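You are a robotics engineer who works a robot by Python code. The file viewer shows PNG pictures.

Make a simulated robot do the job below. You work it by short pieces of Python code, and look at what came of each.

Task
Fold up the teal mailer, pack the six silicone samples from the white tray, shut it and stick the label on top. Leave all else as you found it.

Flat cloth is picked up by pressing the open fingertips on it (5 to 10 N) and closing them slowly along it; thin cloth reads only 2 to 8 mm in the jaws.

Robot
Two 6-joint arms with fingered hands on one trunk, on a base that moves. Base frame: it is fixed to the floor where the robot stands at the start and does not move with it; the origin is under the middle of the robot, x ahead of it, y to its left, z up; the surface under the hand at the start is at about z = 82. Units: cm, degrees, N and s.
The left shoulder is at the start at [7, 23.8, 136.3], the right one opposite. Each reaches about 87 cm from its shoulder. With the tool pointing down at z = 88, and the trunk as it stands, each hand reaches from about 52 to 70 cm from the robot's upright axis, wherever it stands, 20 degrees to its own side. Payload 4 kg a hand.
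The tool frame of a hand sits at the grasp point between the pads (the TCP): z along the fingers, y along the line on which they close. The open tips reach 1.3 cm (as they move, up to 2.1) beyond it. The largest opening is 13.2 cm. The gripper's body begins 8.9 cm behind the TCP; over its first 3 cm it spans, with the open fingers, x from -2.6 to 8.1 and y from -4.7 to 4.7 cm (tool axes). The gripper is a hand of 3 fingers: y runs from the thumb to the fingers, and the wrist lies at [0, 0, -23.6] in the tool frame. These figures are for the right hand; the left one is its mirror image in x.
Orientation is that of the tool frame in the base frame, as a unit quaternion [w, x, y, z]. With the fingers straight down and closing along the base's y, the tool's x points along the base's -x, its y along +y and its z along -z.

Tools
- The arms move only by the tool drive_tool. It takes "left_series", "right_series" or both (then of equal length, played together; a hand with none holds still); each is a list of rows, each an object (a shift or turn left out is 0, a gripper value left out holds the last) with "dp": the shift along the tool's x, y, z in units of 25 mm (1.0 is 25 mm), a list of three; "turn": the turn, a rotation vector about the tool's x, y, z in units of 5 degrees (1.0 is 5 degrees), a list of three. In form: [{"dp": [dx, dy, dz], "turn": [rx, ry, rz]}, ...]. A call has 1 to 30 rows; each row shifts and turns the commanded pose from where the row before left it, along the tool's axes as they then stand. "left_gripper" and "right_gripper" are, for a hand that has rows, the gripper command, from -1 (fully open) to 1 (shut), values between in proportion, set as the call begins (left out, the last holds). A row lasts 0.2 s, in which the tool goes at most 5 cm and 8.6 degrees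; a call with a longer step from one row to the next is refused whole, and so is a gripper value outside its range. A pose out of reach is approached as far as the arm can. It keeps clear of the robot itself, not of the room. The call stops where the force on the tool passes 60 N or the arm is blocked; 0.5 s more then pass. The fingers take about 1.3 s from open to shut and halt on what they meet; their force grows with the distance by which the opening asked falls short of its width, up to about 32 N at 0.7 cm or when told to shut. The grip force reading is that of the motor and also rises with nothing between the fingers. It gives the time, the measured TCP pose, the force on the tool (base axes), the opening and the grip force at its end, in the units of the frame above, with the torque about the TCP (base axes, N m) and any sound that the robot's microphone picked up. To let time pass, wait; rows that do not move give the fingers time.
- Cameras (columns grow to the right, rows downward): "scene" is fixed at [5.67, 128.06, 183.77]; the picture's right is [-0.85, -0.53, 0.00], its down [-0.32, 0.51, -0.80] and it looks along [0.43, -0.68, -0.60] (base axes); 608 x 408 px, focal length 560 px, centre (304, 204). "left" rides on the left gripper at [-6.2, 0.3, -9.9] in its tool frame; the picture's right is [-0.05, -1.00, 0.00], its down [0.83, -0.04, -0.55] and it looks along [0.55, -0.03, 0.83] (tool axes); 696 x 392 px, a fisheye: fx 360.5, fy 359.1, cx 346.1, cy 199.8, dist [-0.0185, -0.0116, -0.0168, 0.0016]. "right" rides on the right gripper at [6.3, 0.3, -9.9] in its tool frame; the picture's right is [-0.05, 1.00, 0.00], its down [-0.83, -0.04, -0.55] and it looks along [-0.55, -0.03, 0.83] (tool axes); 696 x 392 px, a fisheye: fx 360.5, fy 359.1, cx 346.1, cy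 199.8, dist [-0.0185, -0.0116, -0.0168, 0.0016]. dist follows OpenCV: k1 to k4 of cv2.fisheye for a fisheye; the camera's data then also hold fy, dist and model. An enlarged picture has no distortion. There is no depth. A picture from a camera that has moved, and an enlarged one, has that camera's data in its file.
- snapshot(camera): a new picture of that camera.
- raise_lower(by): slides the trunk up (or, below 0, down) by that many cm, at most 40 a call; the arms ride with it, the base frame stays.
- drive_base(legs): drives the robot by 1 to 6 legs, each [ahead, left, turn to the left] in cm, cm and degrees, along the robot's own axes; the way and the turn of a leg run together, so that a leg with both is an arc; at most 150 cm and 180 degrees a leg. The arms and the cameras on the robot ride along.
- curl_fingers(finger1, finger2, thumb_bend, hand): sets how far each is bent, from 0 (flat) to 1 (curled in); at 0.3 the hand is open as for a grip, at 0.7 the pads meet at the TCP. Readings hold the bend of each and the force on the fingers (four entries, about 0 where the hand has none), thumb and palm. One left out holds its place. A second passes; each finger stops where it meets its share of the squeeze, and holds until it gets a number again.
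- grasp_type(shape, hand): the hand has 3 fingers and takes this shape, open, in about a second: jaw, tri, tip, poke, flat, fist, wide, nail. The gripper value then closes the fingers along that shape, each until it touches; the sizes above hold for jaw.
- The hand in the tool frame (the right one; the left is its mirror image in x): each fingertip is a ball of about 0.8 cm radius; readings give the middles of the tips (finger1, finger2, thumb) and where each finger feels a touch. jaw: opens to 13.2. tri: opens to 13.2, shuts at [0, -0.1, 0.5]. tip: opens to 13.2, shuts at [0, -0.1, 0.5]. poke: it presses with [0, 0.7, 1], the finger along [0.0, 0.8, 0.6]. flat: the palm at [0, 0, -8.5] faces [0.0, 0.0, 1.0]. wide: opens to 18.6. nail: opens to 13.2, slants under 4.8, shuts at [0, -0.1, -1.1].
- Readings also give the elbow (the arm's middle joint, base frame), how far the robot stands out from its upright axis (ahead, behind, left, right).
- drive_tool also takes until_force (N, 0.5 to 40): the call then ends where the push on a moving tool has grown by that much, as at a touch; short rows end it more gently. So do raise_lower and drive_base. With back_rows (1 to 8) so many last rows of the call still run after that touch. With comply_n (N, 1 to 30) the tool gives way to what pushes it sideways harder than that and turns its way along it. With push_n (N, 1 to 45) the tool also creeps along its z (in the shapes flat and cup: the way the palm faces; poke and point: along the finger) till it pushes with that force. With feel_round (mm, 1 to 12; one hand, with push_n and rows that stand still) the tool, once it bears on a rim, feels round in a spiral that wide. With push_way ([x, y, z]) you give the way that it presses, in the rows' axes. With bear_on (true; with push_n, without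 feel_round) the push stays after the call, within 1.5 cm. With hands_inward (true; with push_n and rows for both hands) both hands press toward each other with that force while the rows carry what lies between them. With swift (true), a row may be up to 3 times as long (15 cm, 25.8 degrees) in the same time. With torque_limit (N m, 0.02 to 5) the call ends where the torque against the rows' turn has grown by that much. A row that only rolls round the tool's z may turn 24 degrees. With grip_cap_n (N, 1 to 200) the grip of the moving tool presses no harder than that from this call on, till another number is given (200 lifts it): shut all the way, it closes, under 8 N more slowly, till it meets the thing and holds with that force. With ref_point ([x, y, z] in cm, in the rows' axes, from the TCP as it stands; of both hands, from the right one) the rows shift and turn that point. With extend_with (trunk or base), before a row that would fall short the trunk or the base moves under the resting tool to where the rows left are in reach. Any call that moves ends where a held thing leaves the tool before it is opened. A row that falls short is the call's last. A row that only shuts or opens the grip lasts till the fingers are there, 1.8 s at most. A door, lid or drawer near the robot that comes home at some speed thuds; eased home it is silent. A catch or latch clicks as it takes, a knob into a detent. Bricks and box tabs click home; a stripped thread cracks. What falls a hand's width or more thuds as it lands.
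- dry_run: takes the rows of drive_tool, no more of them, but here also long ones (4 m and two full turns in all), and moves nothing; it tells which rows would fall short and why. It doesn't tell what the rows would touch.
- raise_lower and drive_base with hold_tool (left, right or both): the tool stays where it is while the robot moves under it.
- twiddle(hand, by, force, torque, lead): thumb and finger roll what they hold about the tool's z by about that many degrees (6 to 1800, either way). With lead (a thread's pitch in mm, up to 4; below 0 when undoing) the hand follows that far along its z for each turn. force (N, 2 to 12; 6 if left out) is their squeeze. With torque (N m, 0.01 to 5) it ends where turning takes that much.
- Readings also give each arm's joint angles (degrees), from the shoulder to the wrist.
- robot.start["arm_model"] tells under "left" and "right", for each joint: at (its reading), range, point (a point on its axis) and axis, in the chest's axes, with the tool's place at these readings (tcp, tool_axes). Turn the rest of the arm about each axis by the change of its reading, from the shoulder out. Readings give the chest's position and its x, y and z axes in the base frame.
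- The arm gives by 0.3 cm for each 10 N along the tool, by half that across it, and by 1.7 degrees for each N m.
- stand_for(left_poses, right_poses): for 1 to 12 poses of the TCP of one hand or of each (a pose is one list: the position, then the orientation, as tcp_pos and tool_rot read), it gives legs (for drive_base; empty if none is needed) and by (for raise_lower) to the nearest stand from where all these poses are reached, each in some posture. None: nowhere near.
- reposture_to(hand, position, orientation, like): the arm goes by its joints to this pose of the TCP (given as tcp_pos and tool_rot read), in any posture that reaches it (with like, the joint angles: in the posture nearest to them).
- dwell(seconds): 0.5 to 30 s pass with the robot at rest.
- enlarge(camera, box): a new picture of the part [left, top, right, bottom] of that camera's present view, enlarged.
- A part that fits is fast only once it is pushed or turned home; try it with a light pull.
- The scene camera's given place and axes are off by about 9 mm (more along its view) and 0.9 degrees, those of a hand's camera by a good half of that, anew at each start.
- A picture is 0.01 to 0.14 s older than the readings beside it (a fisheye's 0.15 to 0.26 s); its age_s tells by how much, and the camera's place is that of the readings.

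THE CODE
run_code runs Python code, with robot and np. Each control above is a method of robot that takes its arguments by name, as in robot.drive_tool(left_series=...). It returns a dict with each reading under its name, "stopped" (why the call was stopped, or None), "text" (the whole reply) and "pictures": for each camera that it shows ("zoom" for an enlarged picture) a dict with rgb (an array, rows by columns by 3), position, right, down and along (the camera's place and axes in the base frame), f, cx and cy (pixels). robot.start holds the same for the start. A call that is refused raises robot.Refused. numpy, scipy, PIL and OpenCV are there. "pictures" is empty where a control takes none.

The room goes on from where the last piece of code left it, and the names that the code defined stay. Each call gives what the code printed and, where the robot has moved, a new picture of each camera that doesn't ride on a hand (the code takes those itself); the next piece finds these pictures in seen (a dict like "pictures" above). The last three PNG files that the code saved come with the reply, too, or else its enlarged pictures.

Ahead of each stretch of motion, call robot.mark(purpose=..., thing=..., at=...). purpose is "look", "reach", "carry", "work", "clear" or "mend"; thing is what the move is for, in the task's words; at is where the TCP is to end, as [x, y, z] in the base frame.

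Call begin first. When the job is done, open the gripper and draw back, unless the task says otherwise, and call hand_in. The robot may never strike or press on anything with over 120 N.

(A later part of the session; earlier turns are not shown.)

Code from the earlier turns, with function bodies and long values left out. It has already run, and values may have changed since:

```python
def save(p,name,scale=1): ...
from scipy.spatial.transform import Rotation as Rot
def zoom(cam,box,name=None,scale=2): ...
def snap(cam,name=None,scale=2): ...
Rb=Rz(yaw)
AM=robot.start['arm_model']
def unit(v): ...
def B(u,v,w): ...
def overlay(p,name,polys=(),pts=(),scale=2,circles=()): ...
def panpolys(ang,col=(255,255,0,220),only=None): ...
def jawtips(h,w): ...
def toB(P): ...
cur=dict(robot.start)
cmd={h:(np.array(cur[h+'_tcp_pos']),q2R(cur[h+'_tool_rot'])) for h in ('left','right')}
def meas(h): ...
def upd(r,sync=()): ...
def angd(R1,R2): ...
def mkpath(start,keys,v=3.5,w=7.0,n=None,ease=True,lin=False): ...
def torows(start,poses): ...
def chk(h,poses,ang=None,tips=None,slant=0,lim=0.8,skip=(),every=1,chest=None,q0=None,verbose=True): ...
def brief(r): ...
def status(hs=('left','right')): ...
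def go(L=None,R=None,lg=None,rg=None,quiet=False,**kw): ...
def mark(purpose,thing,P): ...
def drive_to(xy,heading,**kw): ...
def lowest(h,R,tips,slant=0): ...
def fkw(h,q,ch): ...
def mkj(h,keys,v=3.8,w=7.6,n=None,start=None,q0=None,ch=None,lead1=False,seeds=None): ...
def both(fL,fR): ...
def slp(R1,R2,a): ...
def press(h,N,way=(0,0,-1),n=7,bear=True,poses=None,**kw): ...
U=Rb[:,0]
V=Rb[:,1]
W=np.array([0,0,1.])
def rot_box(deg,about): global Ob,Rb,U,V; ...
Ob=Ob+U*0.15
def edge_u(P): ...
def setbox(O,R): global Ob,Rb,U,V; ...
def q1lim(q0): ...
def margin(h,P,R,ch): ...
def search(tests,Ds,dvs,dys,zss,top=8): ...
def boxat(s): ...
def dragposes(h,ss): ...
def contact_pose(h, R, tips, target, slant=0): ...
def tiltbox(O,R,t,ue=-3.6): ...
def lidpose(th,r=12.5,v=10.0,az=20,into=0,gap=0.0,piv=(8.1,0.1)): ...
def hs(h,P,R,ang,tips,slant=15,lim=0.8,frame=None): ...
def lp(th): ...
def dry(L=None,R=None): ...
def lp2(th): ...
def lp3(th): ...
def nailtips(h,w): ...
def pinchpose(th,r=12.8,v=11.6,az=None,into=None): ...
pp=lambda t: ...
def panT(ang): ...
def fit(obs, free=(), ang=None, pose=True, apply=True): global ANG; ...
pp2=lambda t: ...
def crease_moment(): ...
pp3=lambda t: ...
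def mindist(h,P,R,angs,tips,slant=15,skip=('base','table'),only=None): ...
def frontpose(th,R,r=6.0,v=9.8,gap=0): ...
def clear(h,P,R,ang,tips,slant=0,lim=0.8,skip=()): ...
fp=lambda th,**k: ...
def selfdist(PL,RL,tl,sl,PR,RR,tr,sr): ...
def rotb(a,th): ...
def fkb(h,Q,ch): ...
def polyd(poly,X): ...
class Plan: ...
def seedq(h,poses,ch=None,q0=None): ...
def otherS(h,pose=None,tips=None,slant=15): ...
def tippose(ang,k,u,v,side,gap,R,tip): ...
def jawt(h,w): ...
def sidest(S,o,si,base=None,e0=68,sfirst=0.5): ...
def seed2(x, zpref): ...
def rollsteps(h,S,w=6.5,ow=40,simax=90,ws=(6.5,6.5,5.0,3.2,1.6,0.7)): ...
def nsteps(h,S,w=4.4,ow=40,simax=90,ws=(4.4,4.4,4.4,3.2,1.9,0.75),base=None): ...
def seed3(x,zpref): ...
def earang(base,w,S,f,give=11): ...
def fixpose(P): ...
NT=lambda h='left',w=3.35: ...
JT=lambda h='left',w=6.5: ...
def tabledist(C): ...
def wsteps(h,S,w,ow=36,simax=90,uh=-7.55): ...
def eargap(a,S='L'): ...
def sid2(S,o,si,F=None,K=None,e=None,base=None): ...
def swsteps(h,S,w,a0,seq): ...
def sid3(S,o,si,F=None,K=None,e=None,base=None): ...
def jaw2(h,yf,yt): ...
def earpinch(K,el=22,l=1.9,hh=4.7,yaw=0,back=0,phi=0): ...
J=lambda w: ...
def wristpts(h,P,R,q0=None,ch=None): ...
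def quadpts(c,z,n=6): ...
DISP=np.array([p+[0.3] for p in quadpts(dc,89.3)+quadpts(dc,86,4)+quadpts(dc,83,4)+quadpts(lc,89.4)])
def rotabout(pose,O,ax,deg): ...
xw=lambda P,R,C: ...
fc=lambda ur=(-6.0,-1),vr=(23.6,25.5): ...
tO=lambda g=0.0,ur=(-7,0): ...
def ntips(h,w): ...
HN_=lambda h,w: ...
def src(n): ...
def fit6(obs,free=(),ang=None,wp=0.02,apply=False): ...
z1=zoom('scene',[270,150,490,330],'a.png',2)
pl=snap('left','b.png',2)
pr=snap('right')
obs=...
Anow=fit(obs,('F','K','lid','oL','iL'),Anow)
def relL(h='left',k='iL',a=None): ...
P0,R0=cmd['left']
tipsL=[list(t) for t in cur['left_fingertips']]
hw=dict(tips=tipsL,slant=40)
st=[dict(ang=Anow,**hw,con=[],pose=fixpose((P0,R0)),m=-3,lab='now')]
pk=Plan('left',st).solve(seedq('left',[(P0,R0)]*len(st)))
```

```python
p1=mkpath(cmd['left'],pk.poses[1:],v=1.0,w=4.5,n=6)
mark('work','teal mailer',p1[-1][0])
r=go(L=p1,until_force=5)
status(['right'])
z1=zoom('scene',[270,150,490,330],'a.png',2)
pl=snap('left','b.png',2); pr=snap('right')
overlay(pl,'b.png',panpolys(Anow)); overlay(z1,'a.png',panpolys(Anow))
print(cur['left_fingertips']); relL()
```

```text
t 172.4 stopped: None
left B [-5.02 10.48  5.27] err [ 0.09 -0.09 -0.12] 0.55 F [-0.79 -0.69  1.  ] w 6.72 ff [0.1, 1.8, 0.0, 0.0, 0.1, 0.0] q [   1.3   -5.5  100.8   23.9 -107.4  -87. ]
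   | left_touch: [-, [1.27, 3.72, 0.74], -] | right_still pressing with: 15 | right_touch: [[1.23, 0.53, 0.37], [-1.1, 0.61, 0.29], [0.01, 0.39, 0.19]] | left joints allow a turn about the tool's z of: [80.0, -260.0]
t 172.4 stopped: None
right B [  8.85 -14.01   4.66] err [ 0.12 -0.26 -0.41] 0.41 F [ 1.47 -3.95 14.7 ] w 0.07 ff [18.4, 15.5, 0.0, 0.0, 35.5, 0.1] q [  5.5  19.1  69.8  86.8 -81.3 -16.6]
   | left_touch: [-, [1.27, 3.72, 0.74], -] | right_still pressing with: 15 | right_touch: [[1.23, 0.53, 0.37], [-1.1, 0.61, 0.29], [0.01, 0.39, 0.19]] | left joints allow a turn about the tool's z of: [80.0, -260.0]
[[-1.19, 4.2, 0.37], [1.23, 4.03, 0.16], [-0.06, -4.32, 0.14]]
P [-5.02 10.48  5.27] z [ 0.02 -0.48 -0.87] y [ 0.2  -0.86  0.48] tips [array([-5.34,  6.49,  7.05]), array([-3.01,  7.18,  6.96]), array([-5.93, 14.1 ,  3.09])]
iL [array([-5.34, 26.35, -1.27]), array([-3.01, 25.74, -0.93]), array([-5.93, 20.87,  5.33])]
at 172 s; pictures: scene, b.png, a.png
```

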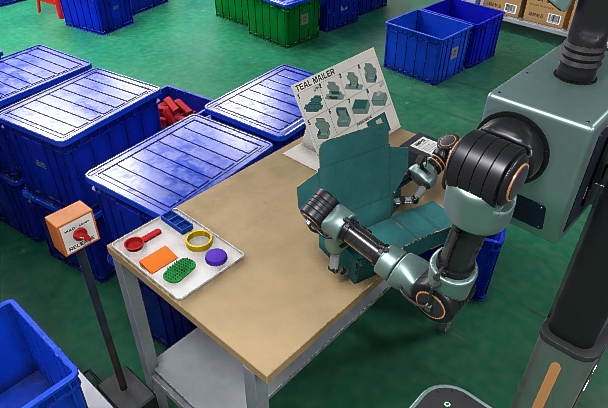

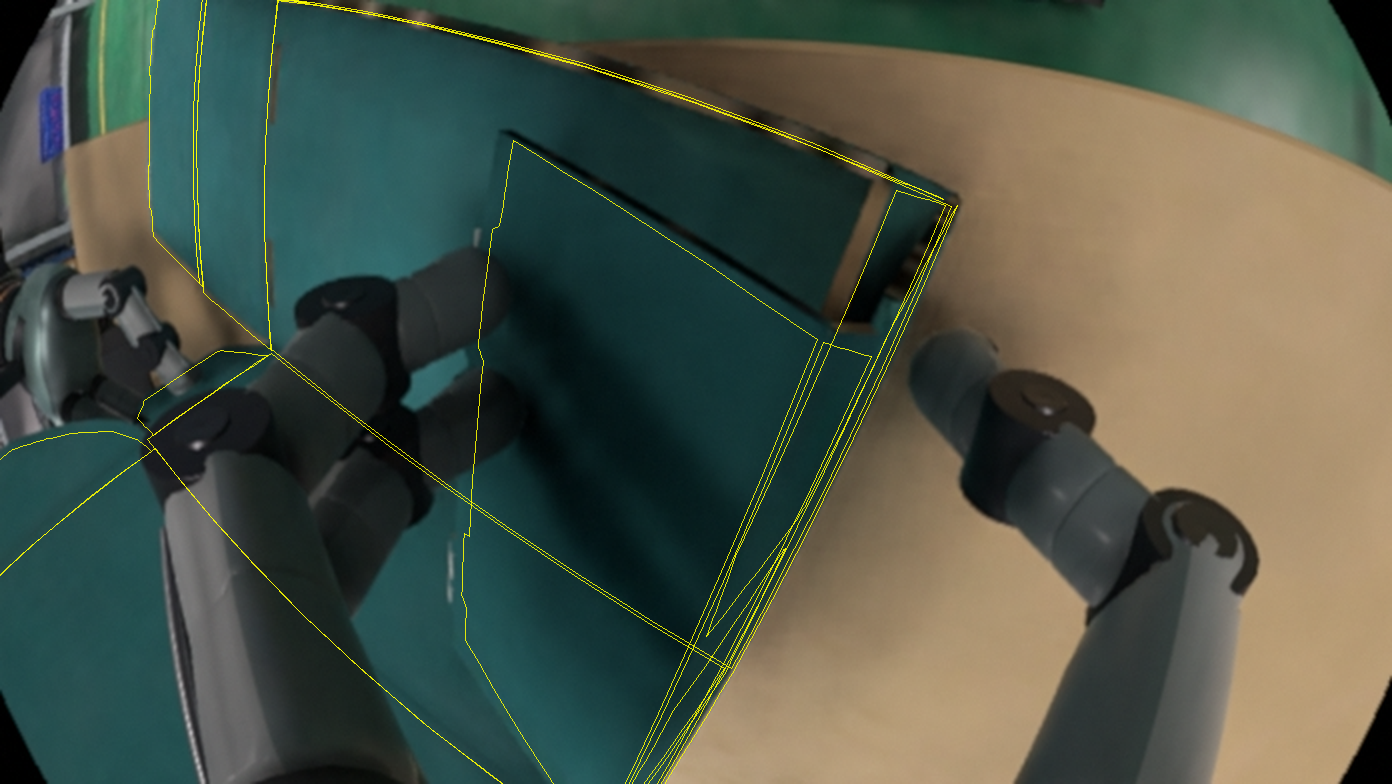

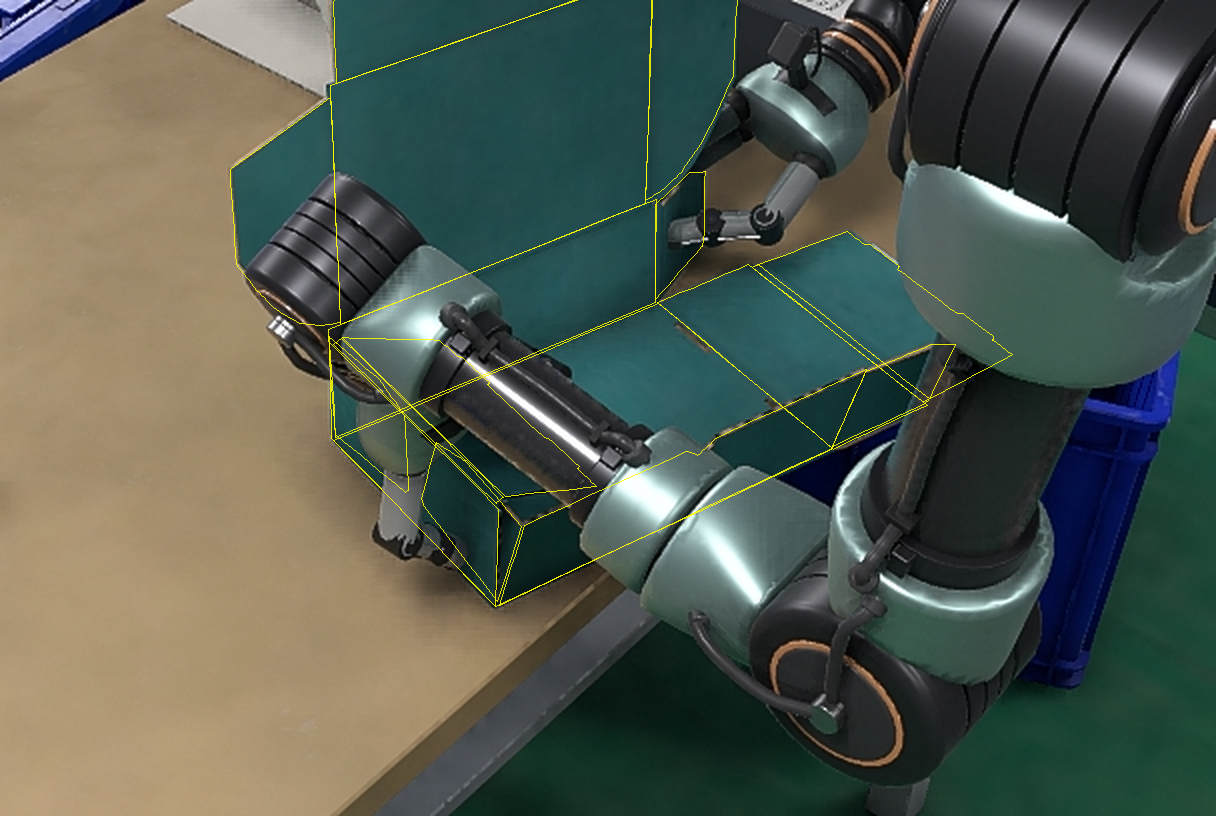

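```python
P0,R0=cmd['left']; tipsL=[list(t) for t in cur['left_fingertips']]
st=[dict(ang=Anow,tips=tipsL,slant=22,con=[],pose=fixpose((P0,R0)),m=-3,lab='now')]
for o,si,w,g in ((88,128,4.5,0.3),(89,142,4.5,0.15),(90,160,2.6,0),(90,177,1.1,0)):
    a=sid3('L',o,si,83,84,90,Anow)
    st.append(dict(ang=a,**HN_('left',w),con=[('f','iL',-1,(-5.2,-2.8),(23.9,26),0.08),('th','oL',-1,(-5.9,-3),(14.8,17),g)],m=0.5,mg={'table':0.9,'base':0.6},
       allow=[('th','eFL',-1),('th','eKL',-1),('f','eFL',-1),('f','eKL',-1),('f','oL',-1)],slip=0.15,lab='%d/%d w%.1f'%(o,si,w),fn=(lambda P,R,C:[6*(U@R[:,1]),2*(V@R[:,0])])))
pc=Plan('left',st).solve(seedq('left',[(P0,R0)]*len(st))); pc.show(lim=1.2)
for (P,R),x in zip(pc.poses,st): print([toB(P+R@np.array(t)).round(1) for t in x['tips']])
```

```text
0 now P [-5.1 10.6  5.4] z [ 0.01 -0.48 -0.88] y [ 0.19 -0.86  0.48] q [   2.   -5.  100.   24. -107.  -87.] uv [] v0.0 {'eFL': ('thtip', 0.9), 'oL': ('thtip', 0.6), 'iL': ('f2tip', 0.1)}
1 88/128 w4.5 P [-5.5 10.6  4.1] z [ 0.   -0.48 -0.88] y [ 0.11 -0.87  0.48] q [   2.   -5.   98.   24. -106.  -93.] uv [-4.7 24.3 -5.9 16. ] v0.4 {'eFL': ('thtip', 0.6), 'oL': ('thtip', 0.3), 'iL': ('f2tip', 0.1)}
2 89/142 w4.5 P [-5.6 10.4  2.8] z [ 0.   -0.48 -0.88] y [ 0.09 -0.88  0.48] q [   1.   -5.   96.   23. -104.  -95.] uv [-4.9 24.9 -5.9 14.6] v1.5 {'eFL': ('thtip', 0.5), 'oL': ('thtip', 0.2), 'iL': ('f2tip', 0.2), 'table': ('thDIP', 0.7)}
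3 90/160 w2.6 P [-5.5 11.   2.9] z [ 0.   -0.46 -0.89] y [ 0.04 -0.89  0.46] q [   1.   -5.   96.   22. -104.  -98.] uv [-5.2 24.2 -5.6 15.2] v0.1 {'eFL': ('thtip', 0.2), 'oL': ('thtip', 0.0), 'iL': ('f2tip', 0.1)}
4 90/177 w1.1 P [-5.2 11.5  3. ] z [ 0.01 -0.44 -0.9 ] y [-0.   -0.9   0.44] q [   2.   -5.   97.   21. -104. -101.] uv [-5.2 23.9 -5.2 15.7] v1.4 {'eFL': ('thtip', 0.1), 'oL': ('thtip', -0.1), 'iL': ('f1tip', -0.1)}
cost 3.71 viol 3.37 path 4 cm 12 deg
[array([-5.5,  6.6,  7.2]), array([-3.1,  7.2,  7.1]), array([-6. , 14.2,  3.2])]
[array([-6.4,  8.4,  6.7]), array([-4. ,  8.6,  6.5]), array([-5.9, 13.9,  3.7])]
[array([-6.6,  8.2,  5.3]), array([-4.2,  8.4,  5.2]), array([-5.9, 13.7,  2.4])]
[array([-6.6,  9.6,  4.9]), array([-4.2,  9.7,  4.8]), array([-5.6, 13.5,  2.9])]
[array([-6.4, 10.8,  4.6]), array([-4. , 10.8,  4.6]), array([-5.2, 13.3,  3.4])]
at 172 s; pictures: none, as the robot has not moved
```

```python
K2=[(P+0.4*U+0.15*W,R) for P,R in pc.poses]
p1=mkpath(cmd['left'],K2[1:3],v=0.8,w=4.5,n=5)
mark('work','teal mailer',p1[-1][0])
r=go(L=p1,lg=0.32,until_force=10)
status(['right'])
z1=zoom('scene',[270,150,490,330],'a.png',2)
pl=snap('left','b.png',2); pr=snap('right')
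a_=st[2]['ang']
overlay(pl,'b.png',panpolys(a_)); overlay(z1,'a.png',panpolys(a_))
print(cur['left_fingertips']); relL(a=a_)
```

```text
t 174.2 stopped: stopped in row 5 (left hand): the force on the tool changed by as much as was asked; the commanded pose now lies on the row's line, as far along as the tool got
left B [-4.74 10.48  4.08] err [0.49 0.07 1.15] 0.8 F [ 0.35 -1.49  3.  ] w 6.13 ff [0.9, 3.2, 0.0, 0.0, 0.8, 0.0] q [   1.9   -5.5   97.6   23.5 -105.7  -94. ]
   | left_touch: [[-1.2, 3.17, 0.19], [1.13, 3.44, 0.17], [-0.07, -2.86, 0.01]] | right_still pressing with: 15 | right_touch: [[1.25, 0.57, 0.42], [-1.09, 0.61, 0.42], [-0.06, 0.39, 0.23]] | left joints allow a turn about the tool's z of: [70.0, -260.0] | stopped in row 5 (left hand): the force on the tool changed by as much as was asked; the commanded pose now lies on the row's line, as far along as the tool got
t 174.2 stopped: stopped in row 5 (left hand): the force on the tool changed by as much as was asked; the commanded pose now lies on the row's line, as far along as the tool got
right B [  8.86 -13.99   4.66] err [ 0.13 -0.25 -0.41] 0.41 F [ 1.96 -4.05 14.7 ] w 0.07 ff [19.1, 15.6, 0.0, 0.1, 36.2, 0.0] q [  5.5  19.1  69.9  86.8 -81.3 -16.5]
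   | left_touch: [[-1.2, 3.17, 0.19], [1.13, 3.44, 0.17], [-0.07, -2.86, 0.01]] | right_still pressing with: 15 | right_touch: [[1.25, 0.57, 0.42], [-1.09, 0.61, 0.42], [-0.06, 0.39, 0.23]] | left joints allow a turn about the tool's z of: [70.0, -260.0] | stopped in row 5 (left hand): the force on the tool changed by as much as was asked; the commanded pose now lies on the row's line, as far along as the tool got
[[-1.15, 3.72, -0.09], [1.22, 3.96, -0.15], [0.01, -3.5, -0.39]]
P [-4.74 10.48  4.08] z [ 0.01 -0.49 -0.87] y [ 0.1  -0.87  0.48] tips [array([-5.53,  7.19,  6.01]), array([-3.15,  7.21,  6.08]), array([-5.07, 13.72,  2.73])]
iL [array([-5.53, 25.05, -2.53]), array([-3.15, 24.98, -2.55]), array([-5.07, 23.49,  4.61])]
at 174 s; pictures: scene, b.png, a.png
```

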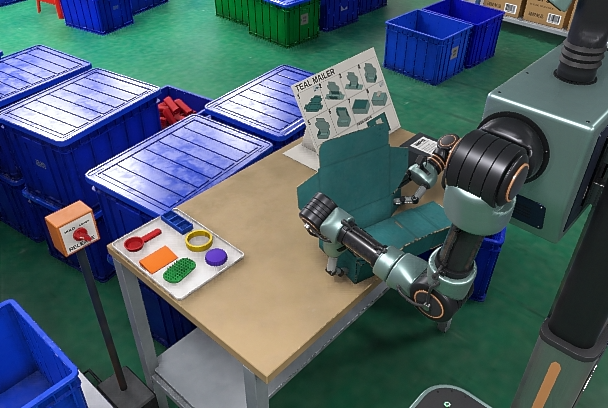

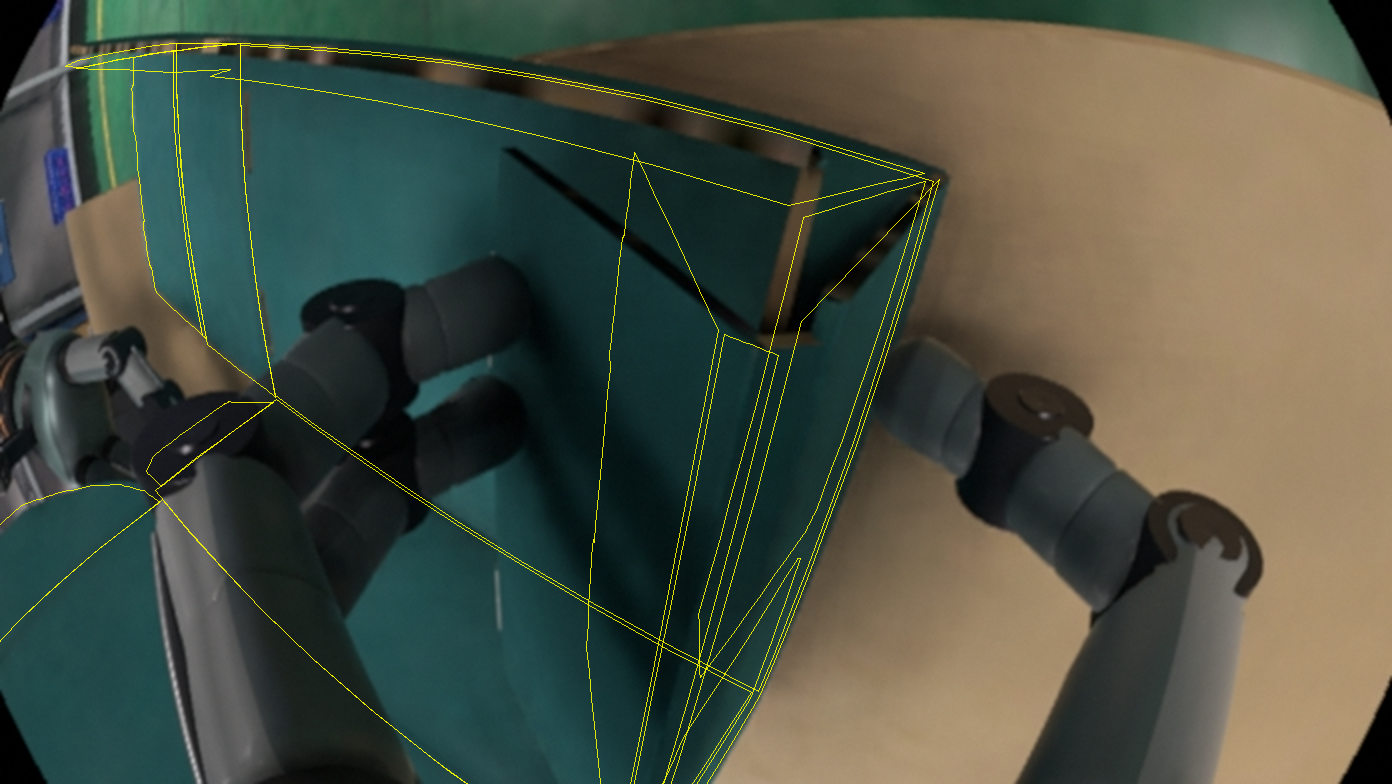

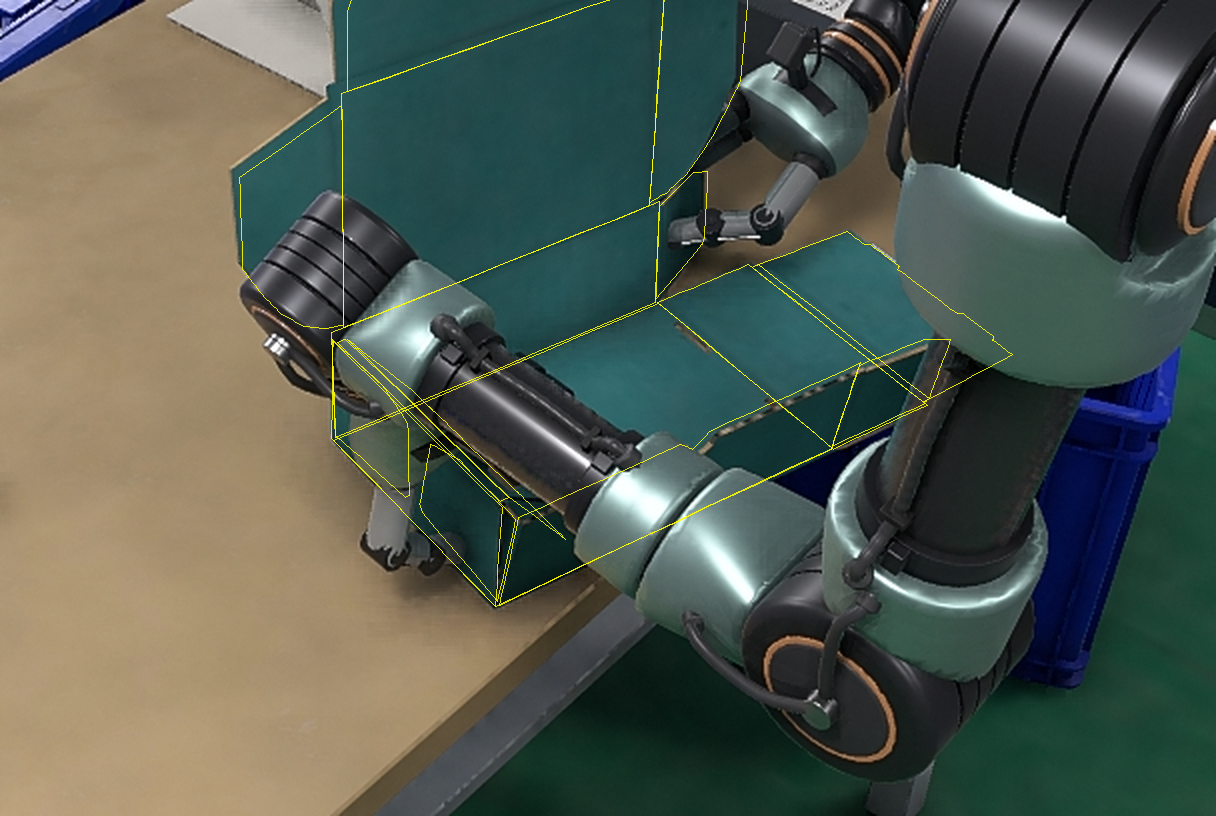

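```python
zl=zoom('left',[230,50,490,392],'a.png',2)
zs=zoom('scene',[320,215,400,300],'b.png',2)
save(pr,'c.png',2)
print(cur['text'])
```

```text
time: 174.2
left_tcp_pos: [51.58, 32.91, 86.08]
left_tool_rot: [0.243, 0.955, -0.159, -0.062]
left_wrist_force: [-0.3, -1.5, 3.0]
left_torque: [-0.11, 0.0, 0.02]
left_gripper_width: 6.13
left_grasp_force: 5.1
left_shape: nail
left_bend: [0.54, 0.52, 0.42]
left_finger forces: [0.9, 3.2, 0.0, 0.0, 0.8, 0.0]
left_fingertips: [[-1.15, 3.72, -0.09], [1.22, 3.96, -0.15], [0.01, -3.5, -0.39]]
left_touch: [[-1.2, 3.17, 0.19], [1.13, 3.44, 0.17], [-0.07, -2.86, 0.01]]
left_joint angles: [1.9, -5.5, 0.0, 97.6, 23.5, -105.7, -94.0]
left_elbow: [24.76, 48.2, 104.36]
right_tcp_pos: [53.82, 5.0, 86.66]
right_tool_rot: [-0.291, 0.661, 0.517, 0.459]
right_wrist_force: [0.1, -4.5, 14.7]
right_still pressing with: 15
right_torque: [-0.05, 0.01, -0.03]
right_gripper_width: 0.07
right_grasp_force: 32.0
right_shape: jaw
right_bend: [0.68, 0.68, 0.74]
right_finger forces: [19.1, 15.6, 0.0, 0.1, 36.2, 0.0]
right_fingertips: [[1.2, 1.06, 0.56], [-1.21, 0.97, 0.64], [0.03, -0.11, -0.05]]
right_touch: [[1.25, 0.57, 0.42], [-1.09, 0.61, 0.42], [-0.06, 0.39, 0.23]]
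right_joint angles: [5.5, 19.1, 0.0, 69.9, 86.8, -81.3, -16.5]
right_elbow: [17.96, -5.88, 106.73]
left joints allow a turn about the tool's z of: [70.0, -260.0]
trunk travel left (down, up): [-80.8, 13.2]
robot x, y, heading: [10.69, 30.0, -9.3]
stands out: [51.0, 25.3, 29.6, 44.4]
chest position: [10.66, 29.6, 136.1]
chest axes: [[0.9872, -0.1592, -0.0002], [0.1592, 0.9872, 0.0008], [0.0001, -0.0008, 1.0]]
stopped in row 5 (left hand): the force on the tool changed by as much as was asked; the commanded pose now lies on the row's line, as far along as the tool got
at 174 s; pictures: a.png, b.png, c.png
```

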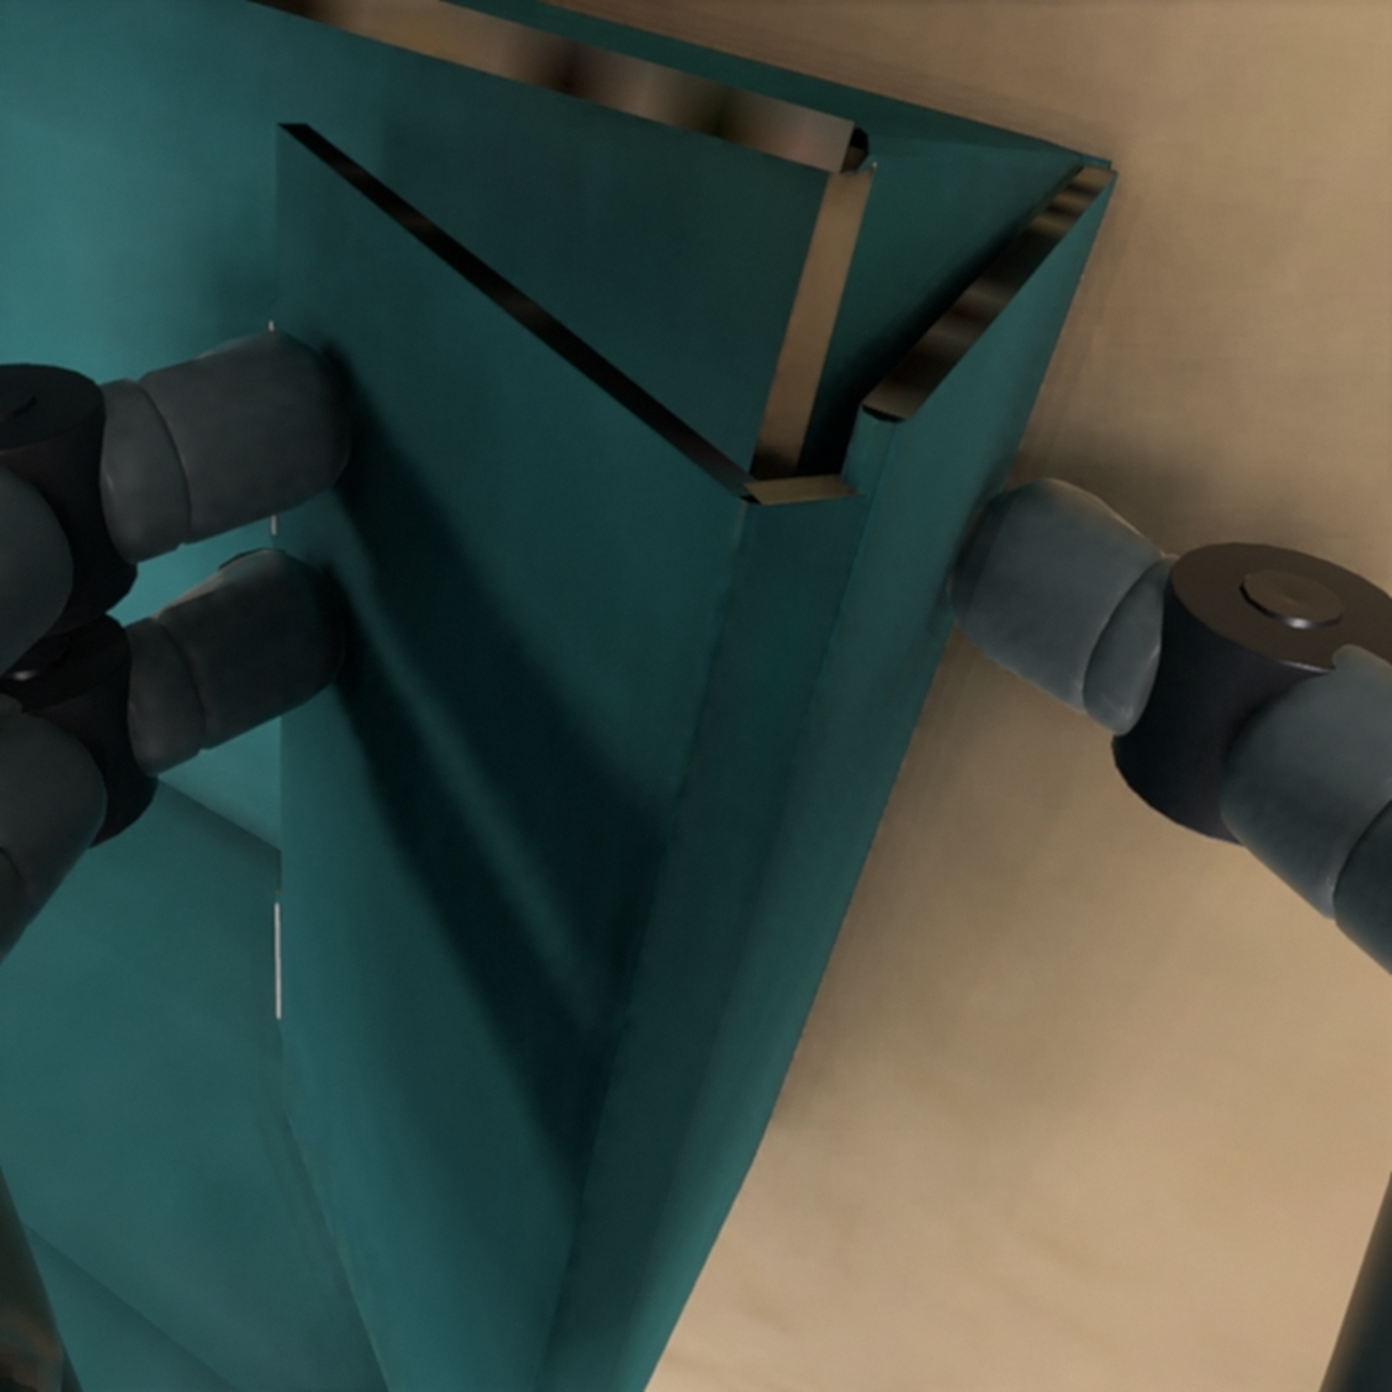

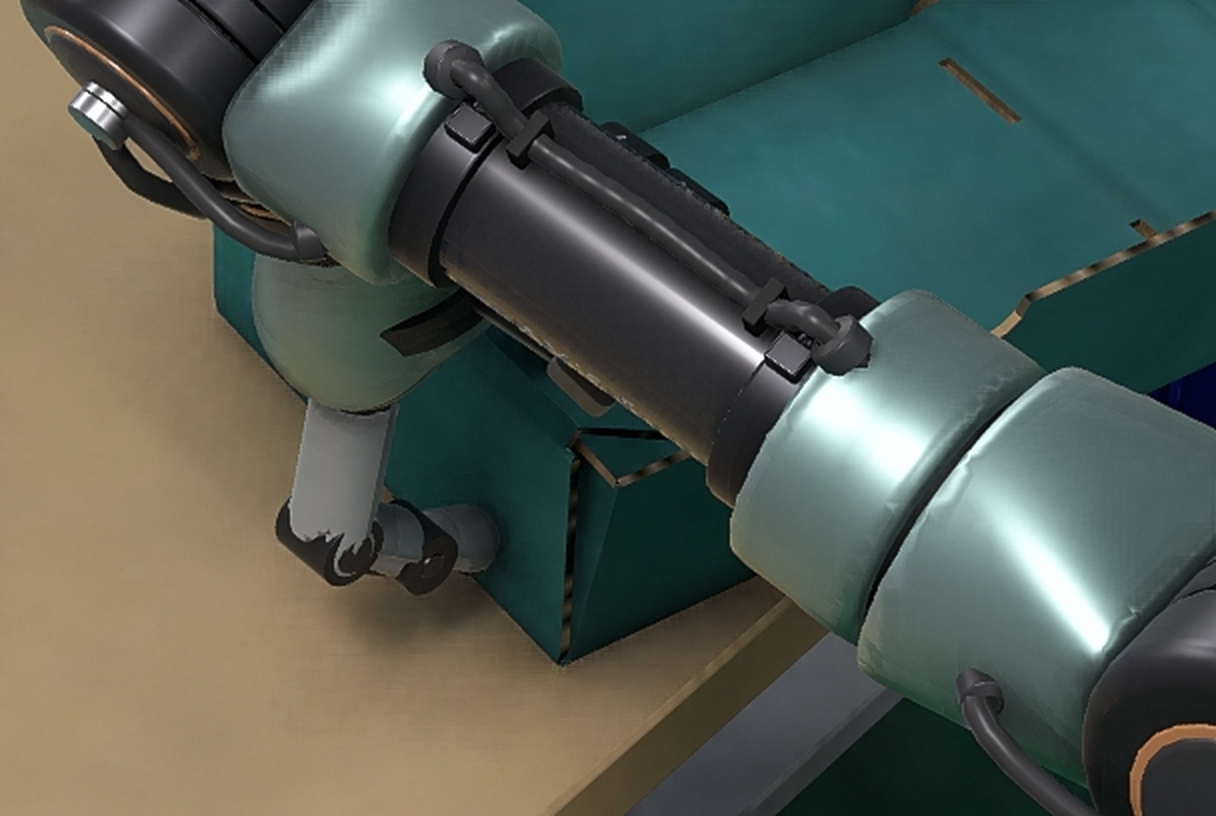

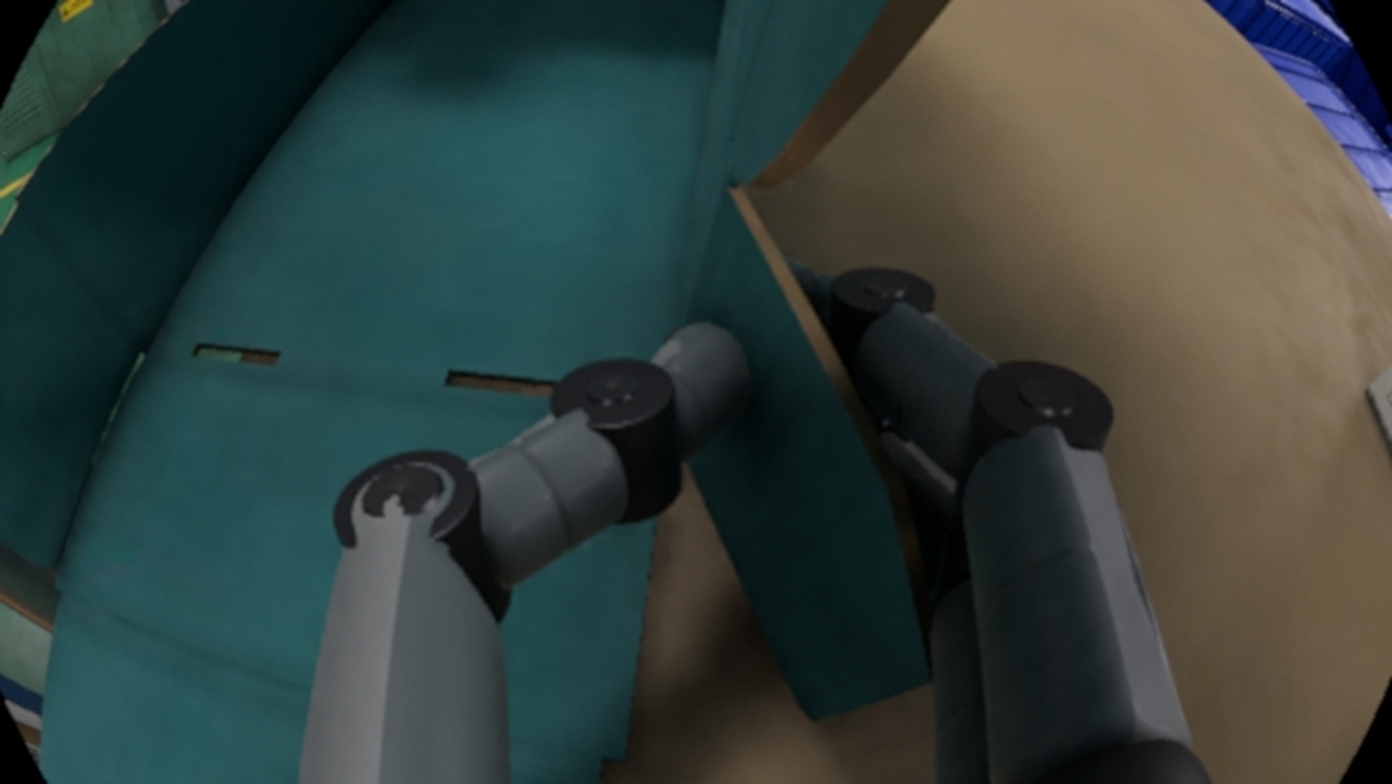

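```python
obs=[(z1,238,262,2,'flL',22.4,18.1,0),(z1,231,169,2,'flL',28.5,18.1,0),(z1,660,301,2,'base',8.1,-12.45,0),(zs,215,306,2,'base',8.2,12.55,-0.1),(zs,562,665,2,'base',-8.2,12.55,-0.1),
(zs,980,90,2,'base',4.25,-11.9,0.1),(z1,846,229,2,'iR',7.5,-28,0),(zs,617,483,2,'F',-15.5,12.25,0),(zs,572,450,2,'oL',-8.2,20.05,0),(zs,1027,297,2,'F',-15.5,-1.1,0),
(zl,848,147,2,'F',-15.5,12.25,0),(zl,885,412,2,'oL',-8.2,20.05,0),(zl,1097,172,2,'oL',-8.2,12.55,0),(zl,750,492,2,'iL',-7.85,20.6,0),(zl,292,125,2,'iL',-7.5,28,0),(zl,287,1125,2,'iL',7.5,28,-0.1),(zl,277,960,2,'iL',4.25,28.3,0),
(pr,236,354,2,'base',-4.25,-11.9,0.1),(pr,735,187,2,'K',15.3,-12.25,0),(pr,146,352,2,'base',-8.1,-12.45,0),(pr,627,758,2,'oR',8.2,-20.05,0.1)]
Anow=fit(obs,('F','K','lid','oL','sL','iL'),dict(Anow,iL=55))
overlay(zl,'a.png',panpolys(Anow)); overlay(zs,'b.png',panpolys(Anow)); overlay(pr,'c.png',panpolys(Anow))
relL(); print(eargap(Anow))
```

```text
dpose [-0.1   0.03 -0.02] {'F': 80.6, 'K': 83.0, 'lid': -1.1, 'oL': 87.6, 'sL': 28.8, 'iL': 95.0} res [0.2  0.1  0.22 0.18 0.11 0.11 0.26 0.07 0.14 0.04 0.1  0.21 0.02 0.2  0.17 0.15 0.11 0.14 0.05 0.39 0.04]
P [-4.65 10.45  4.08] z [ 0.01 -0.49 -0.87] y [ 0.1  -0.87  0.48] tips [array([-5.44,  7.16,  6.01]), array([-3.06,  7.18,  6.08]), array([-4.98, 13.68,  2.73])]
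iL [array([-5.44, 26.37, -0.75]), array([-3.06, 26.31, -0.8 ]), array([-4.98, 22.51,  5.45])]
[0.18, 0.32]
at 174 s; pictures: a.png, b.png, c.png
```

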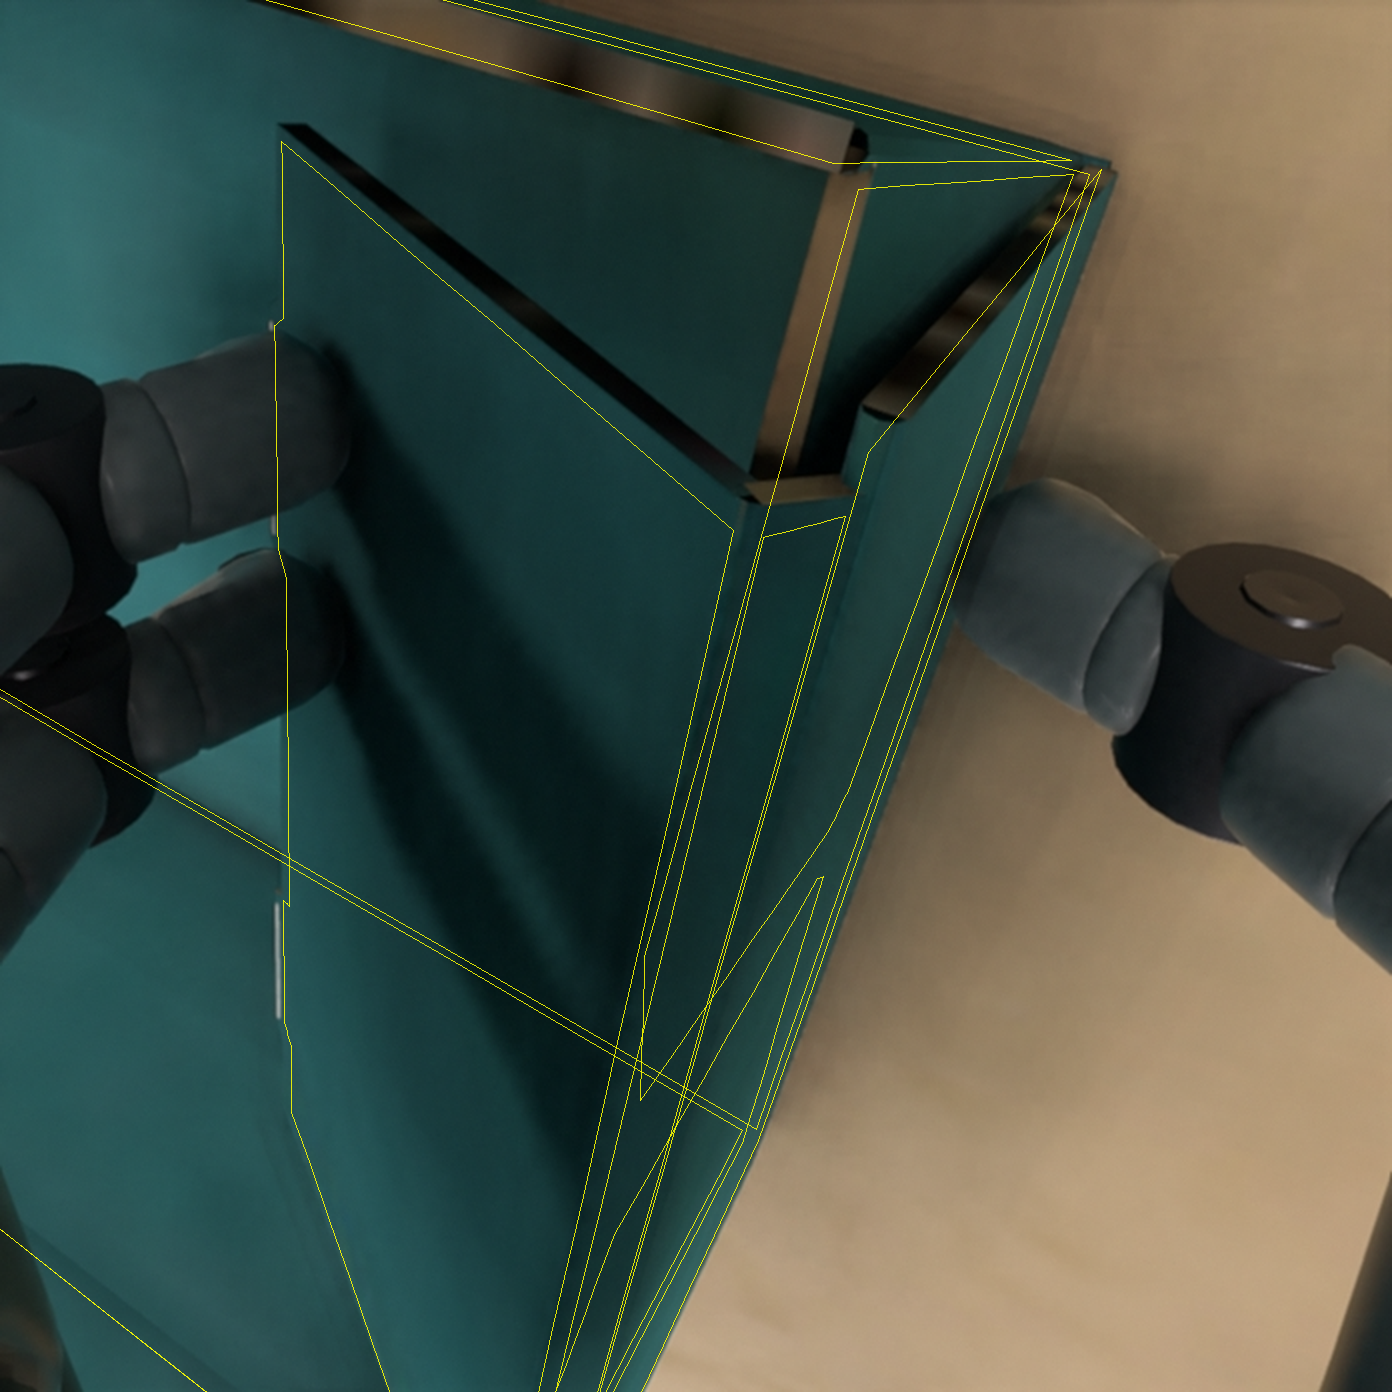

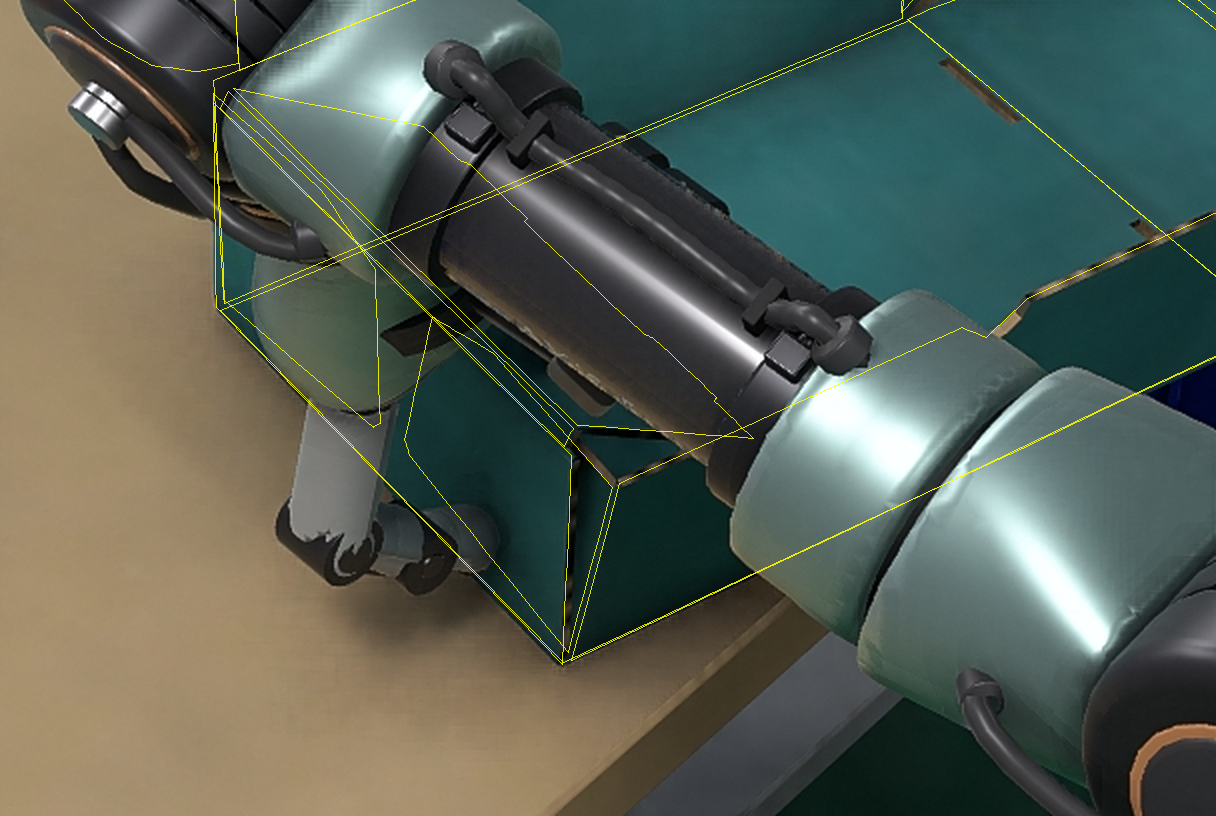

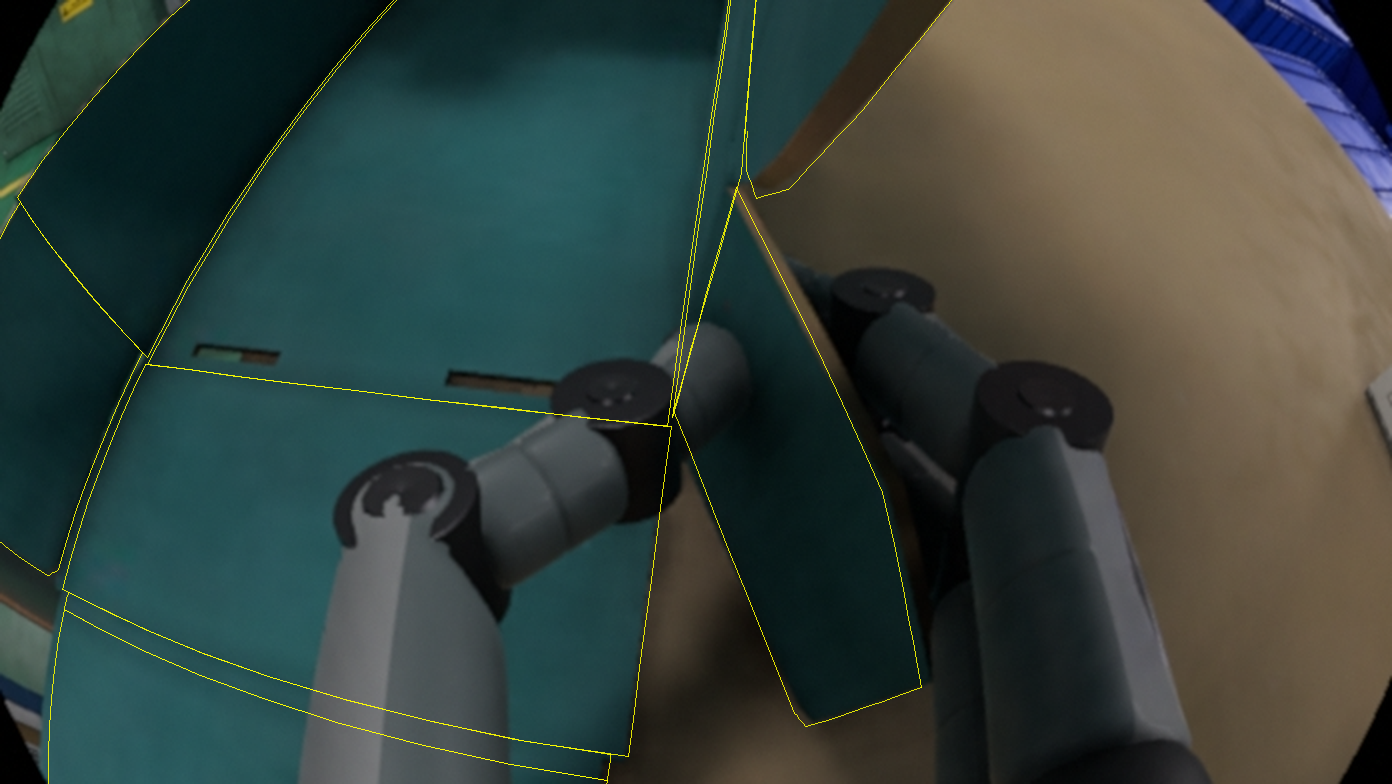

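```python
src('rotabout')
cmd['right']=meas('right'); PR,RR=cmd['right']
hK=B(8.1,-12.25,0.1)
def rotV(P,R,c,ax,deg):
    M=Rot.from_rotvec(np.radians(deg)*unit(ax)).as_matrix(); return c+M@(P-c),M@R
pK=[rotV(PR,RR,hK,-V,d) for d in (1.5,3.5,5.3,6,6,6)]
print([toB(p[0]).round(2) for p in pK])
chk('right',pK,verbose=False)
wp=wristpts if 'wristpts' in globals() else None
S=otherS('right',pK[-1]); print('disp clearance',(np.linalg.norm(S[:,None,:3]-DISP[None,:,:3],axis=-1)-S[:,3:4]-DISP[None,:,3]).min())
mark('work','teal mailer',pK[-1][0])
r=press('right',15,poses=pK)
status(['left'])
z1=zoom('scene',[270,150,490,330],'a.png',2); pr=snap('right')
overlay(z1,'a.png',panpolys(dict(Anow,K=89))); overlay(pr,'b.png',panpolys(dict(Anow,K=89)))
```

```text
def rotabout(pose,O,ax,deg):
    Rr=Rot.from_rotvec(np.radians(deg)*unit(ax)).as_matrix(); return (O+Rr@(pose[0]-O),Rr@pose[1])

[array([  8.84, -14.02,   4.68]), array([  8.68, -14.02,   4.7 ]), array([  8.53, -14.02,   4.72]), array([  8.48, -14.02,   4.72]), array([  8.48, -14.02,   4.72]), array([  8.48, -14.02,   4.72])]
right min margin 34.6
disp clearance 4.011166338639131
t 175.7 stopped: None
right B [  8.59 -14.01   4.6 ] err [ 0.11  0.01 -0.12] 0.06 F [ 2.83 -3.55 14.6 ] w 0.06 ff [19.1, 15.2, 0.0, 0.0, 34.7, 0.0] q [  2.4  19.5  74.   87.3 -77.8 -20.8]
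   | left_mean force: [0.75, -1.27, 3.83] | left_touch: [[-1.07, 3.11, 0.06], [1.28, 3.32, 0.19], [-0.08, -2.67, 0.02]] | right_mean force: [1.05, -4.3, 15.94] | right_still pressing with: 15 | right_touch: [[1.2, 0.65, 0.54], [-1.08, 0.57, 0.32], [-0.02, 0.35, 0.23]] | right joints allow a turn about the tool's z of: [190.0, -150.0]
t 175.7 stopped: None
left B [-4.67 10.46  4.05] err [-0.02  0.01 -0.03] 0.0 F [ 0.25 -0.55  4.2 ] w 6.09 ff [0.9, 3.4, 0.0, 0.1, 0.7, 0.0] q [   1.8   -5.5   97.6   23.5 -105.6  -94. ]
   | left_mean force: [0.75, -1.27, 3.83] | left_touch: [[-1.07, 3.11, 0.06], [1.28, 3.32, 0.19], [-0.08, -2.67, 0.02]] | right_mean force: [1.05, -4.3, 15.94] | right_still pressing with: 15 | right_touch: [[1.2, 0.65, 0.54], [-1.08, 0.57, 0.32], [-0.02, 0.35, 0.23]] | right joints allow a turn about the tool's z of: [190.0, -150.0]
at 176 s; pictures: scene, a.png, b.png
```

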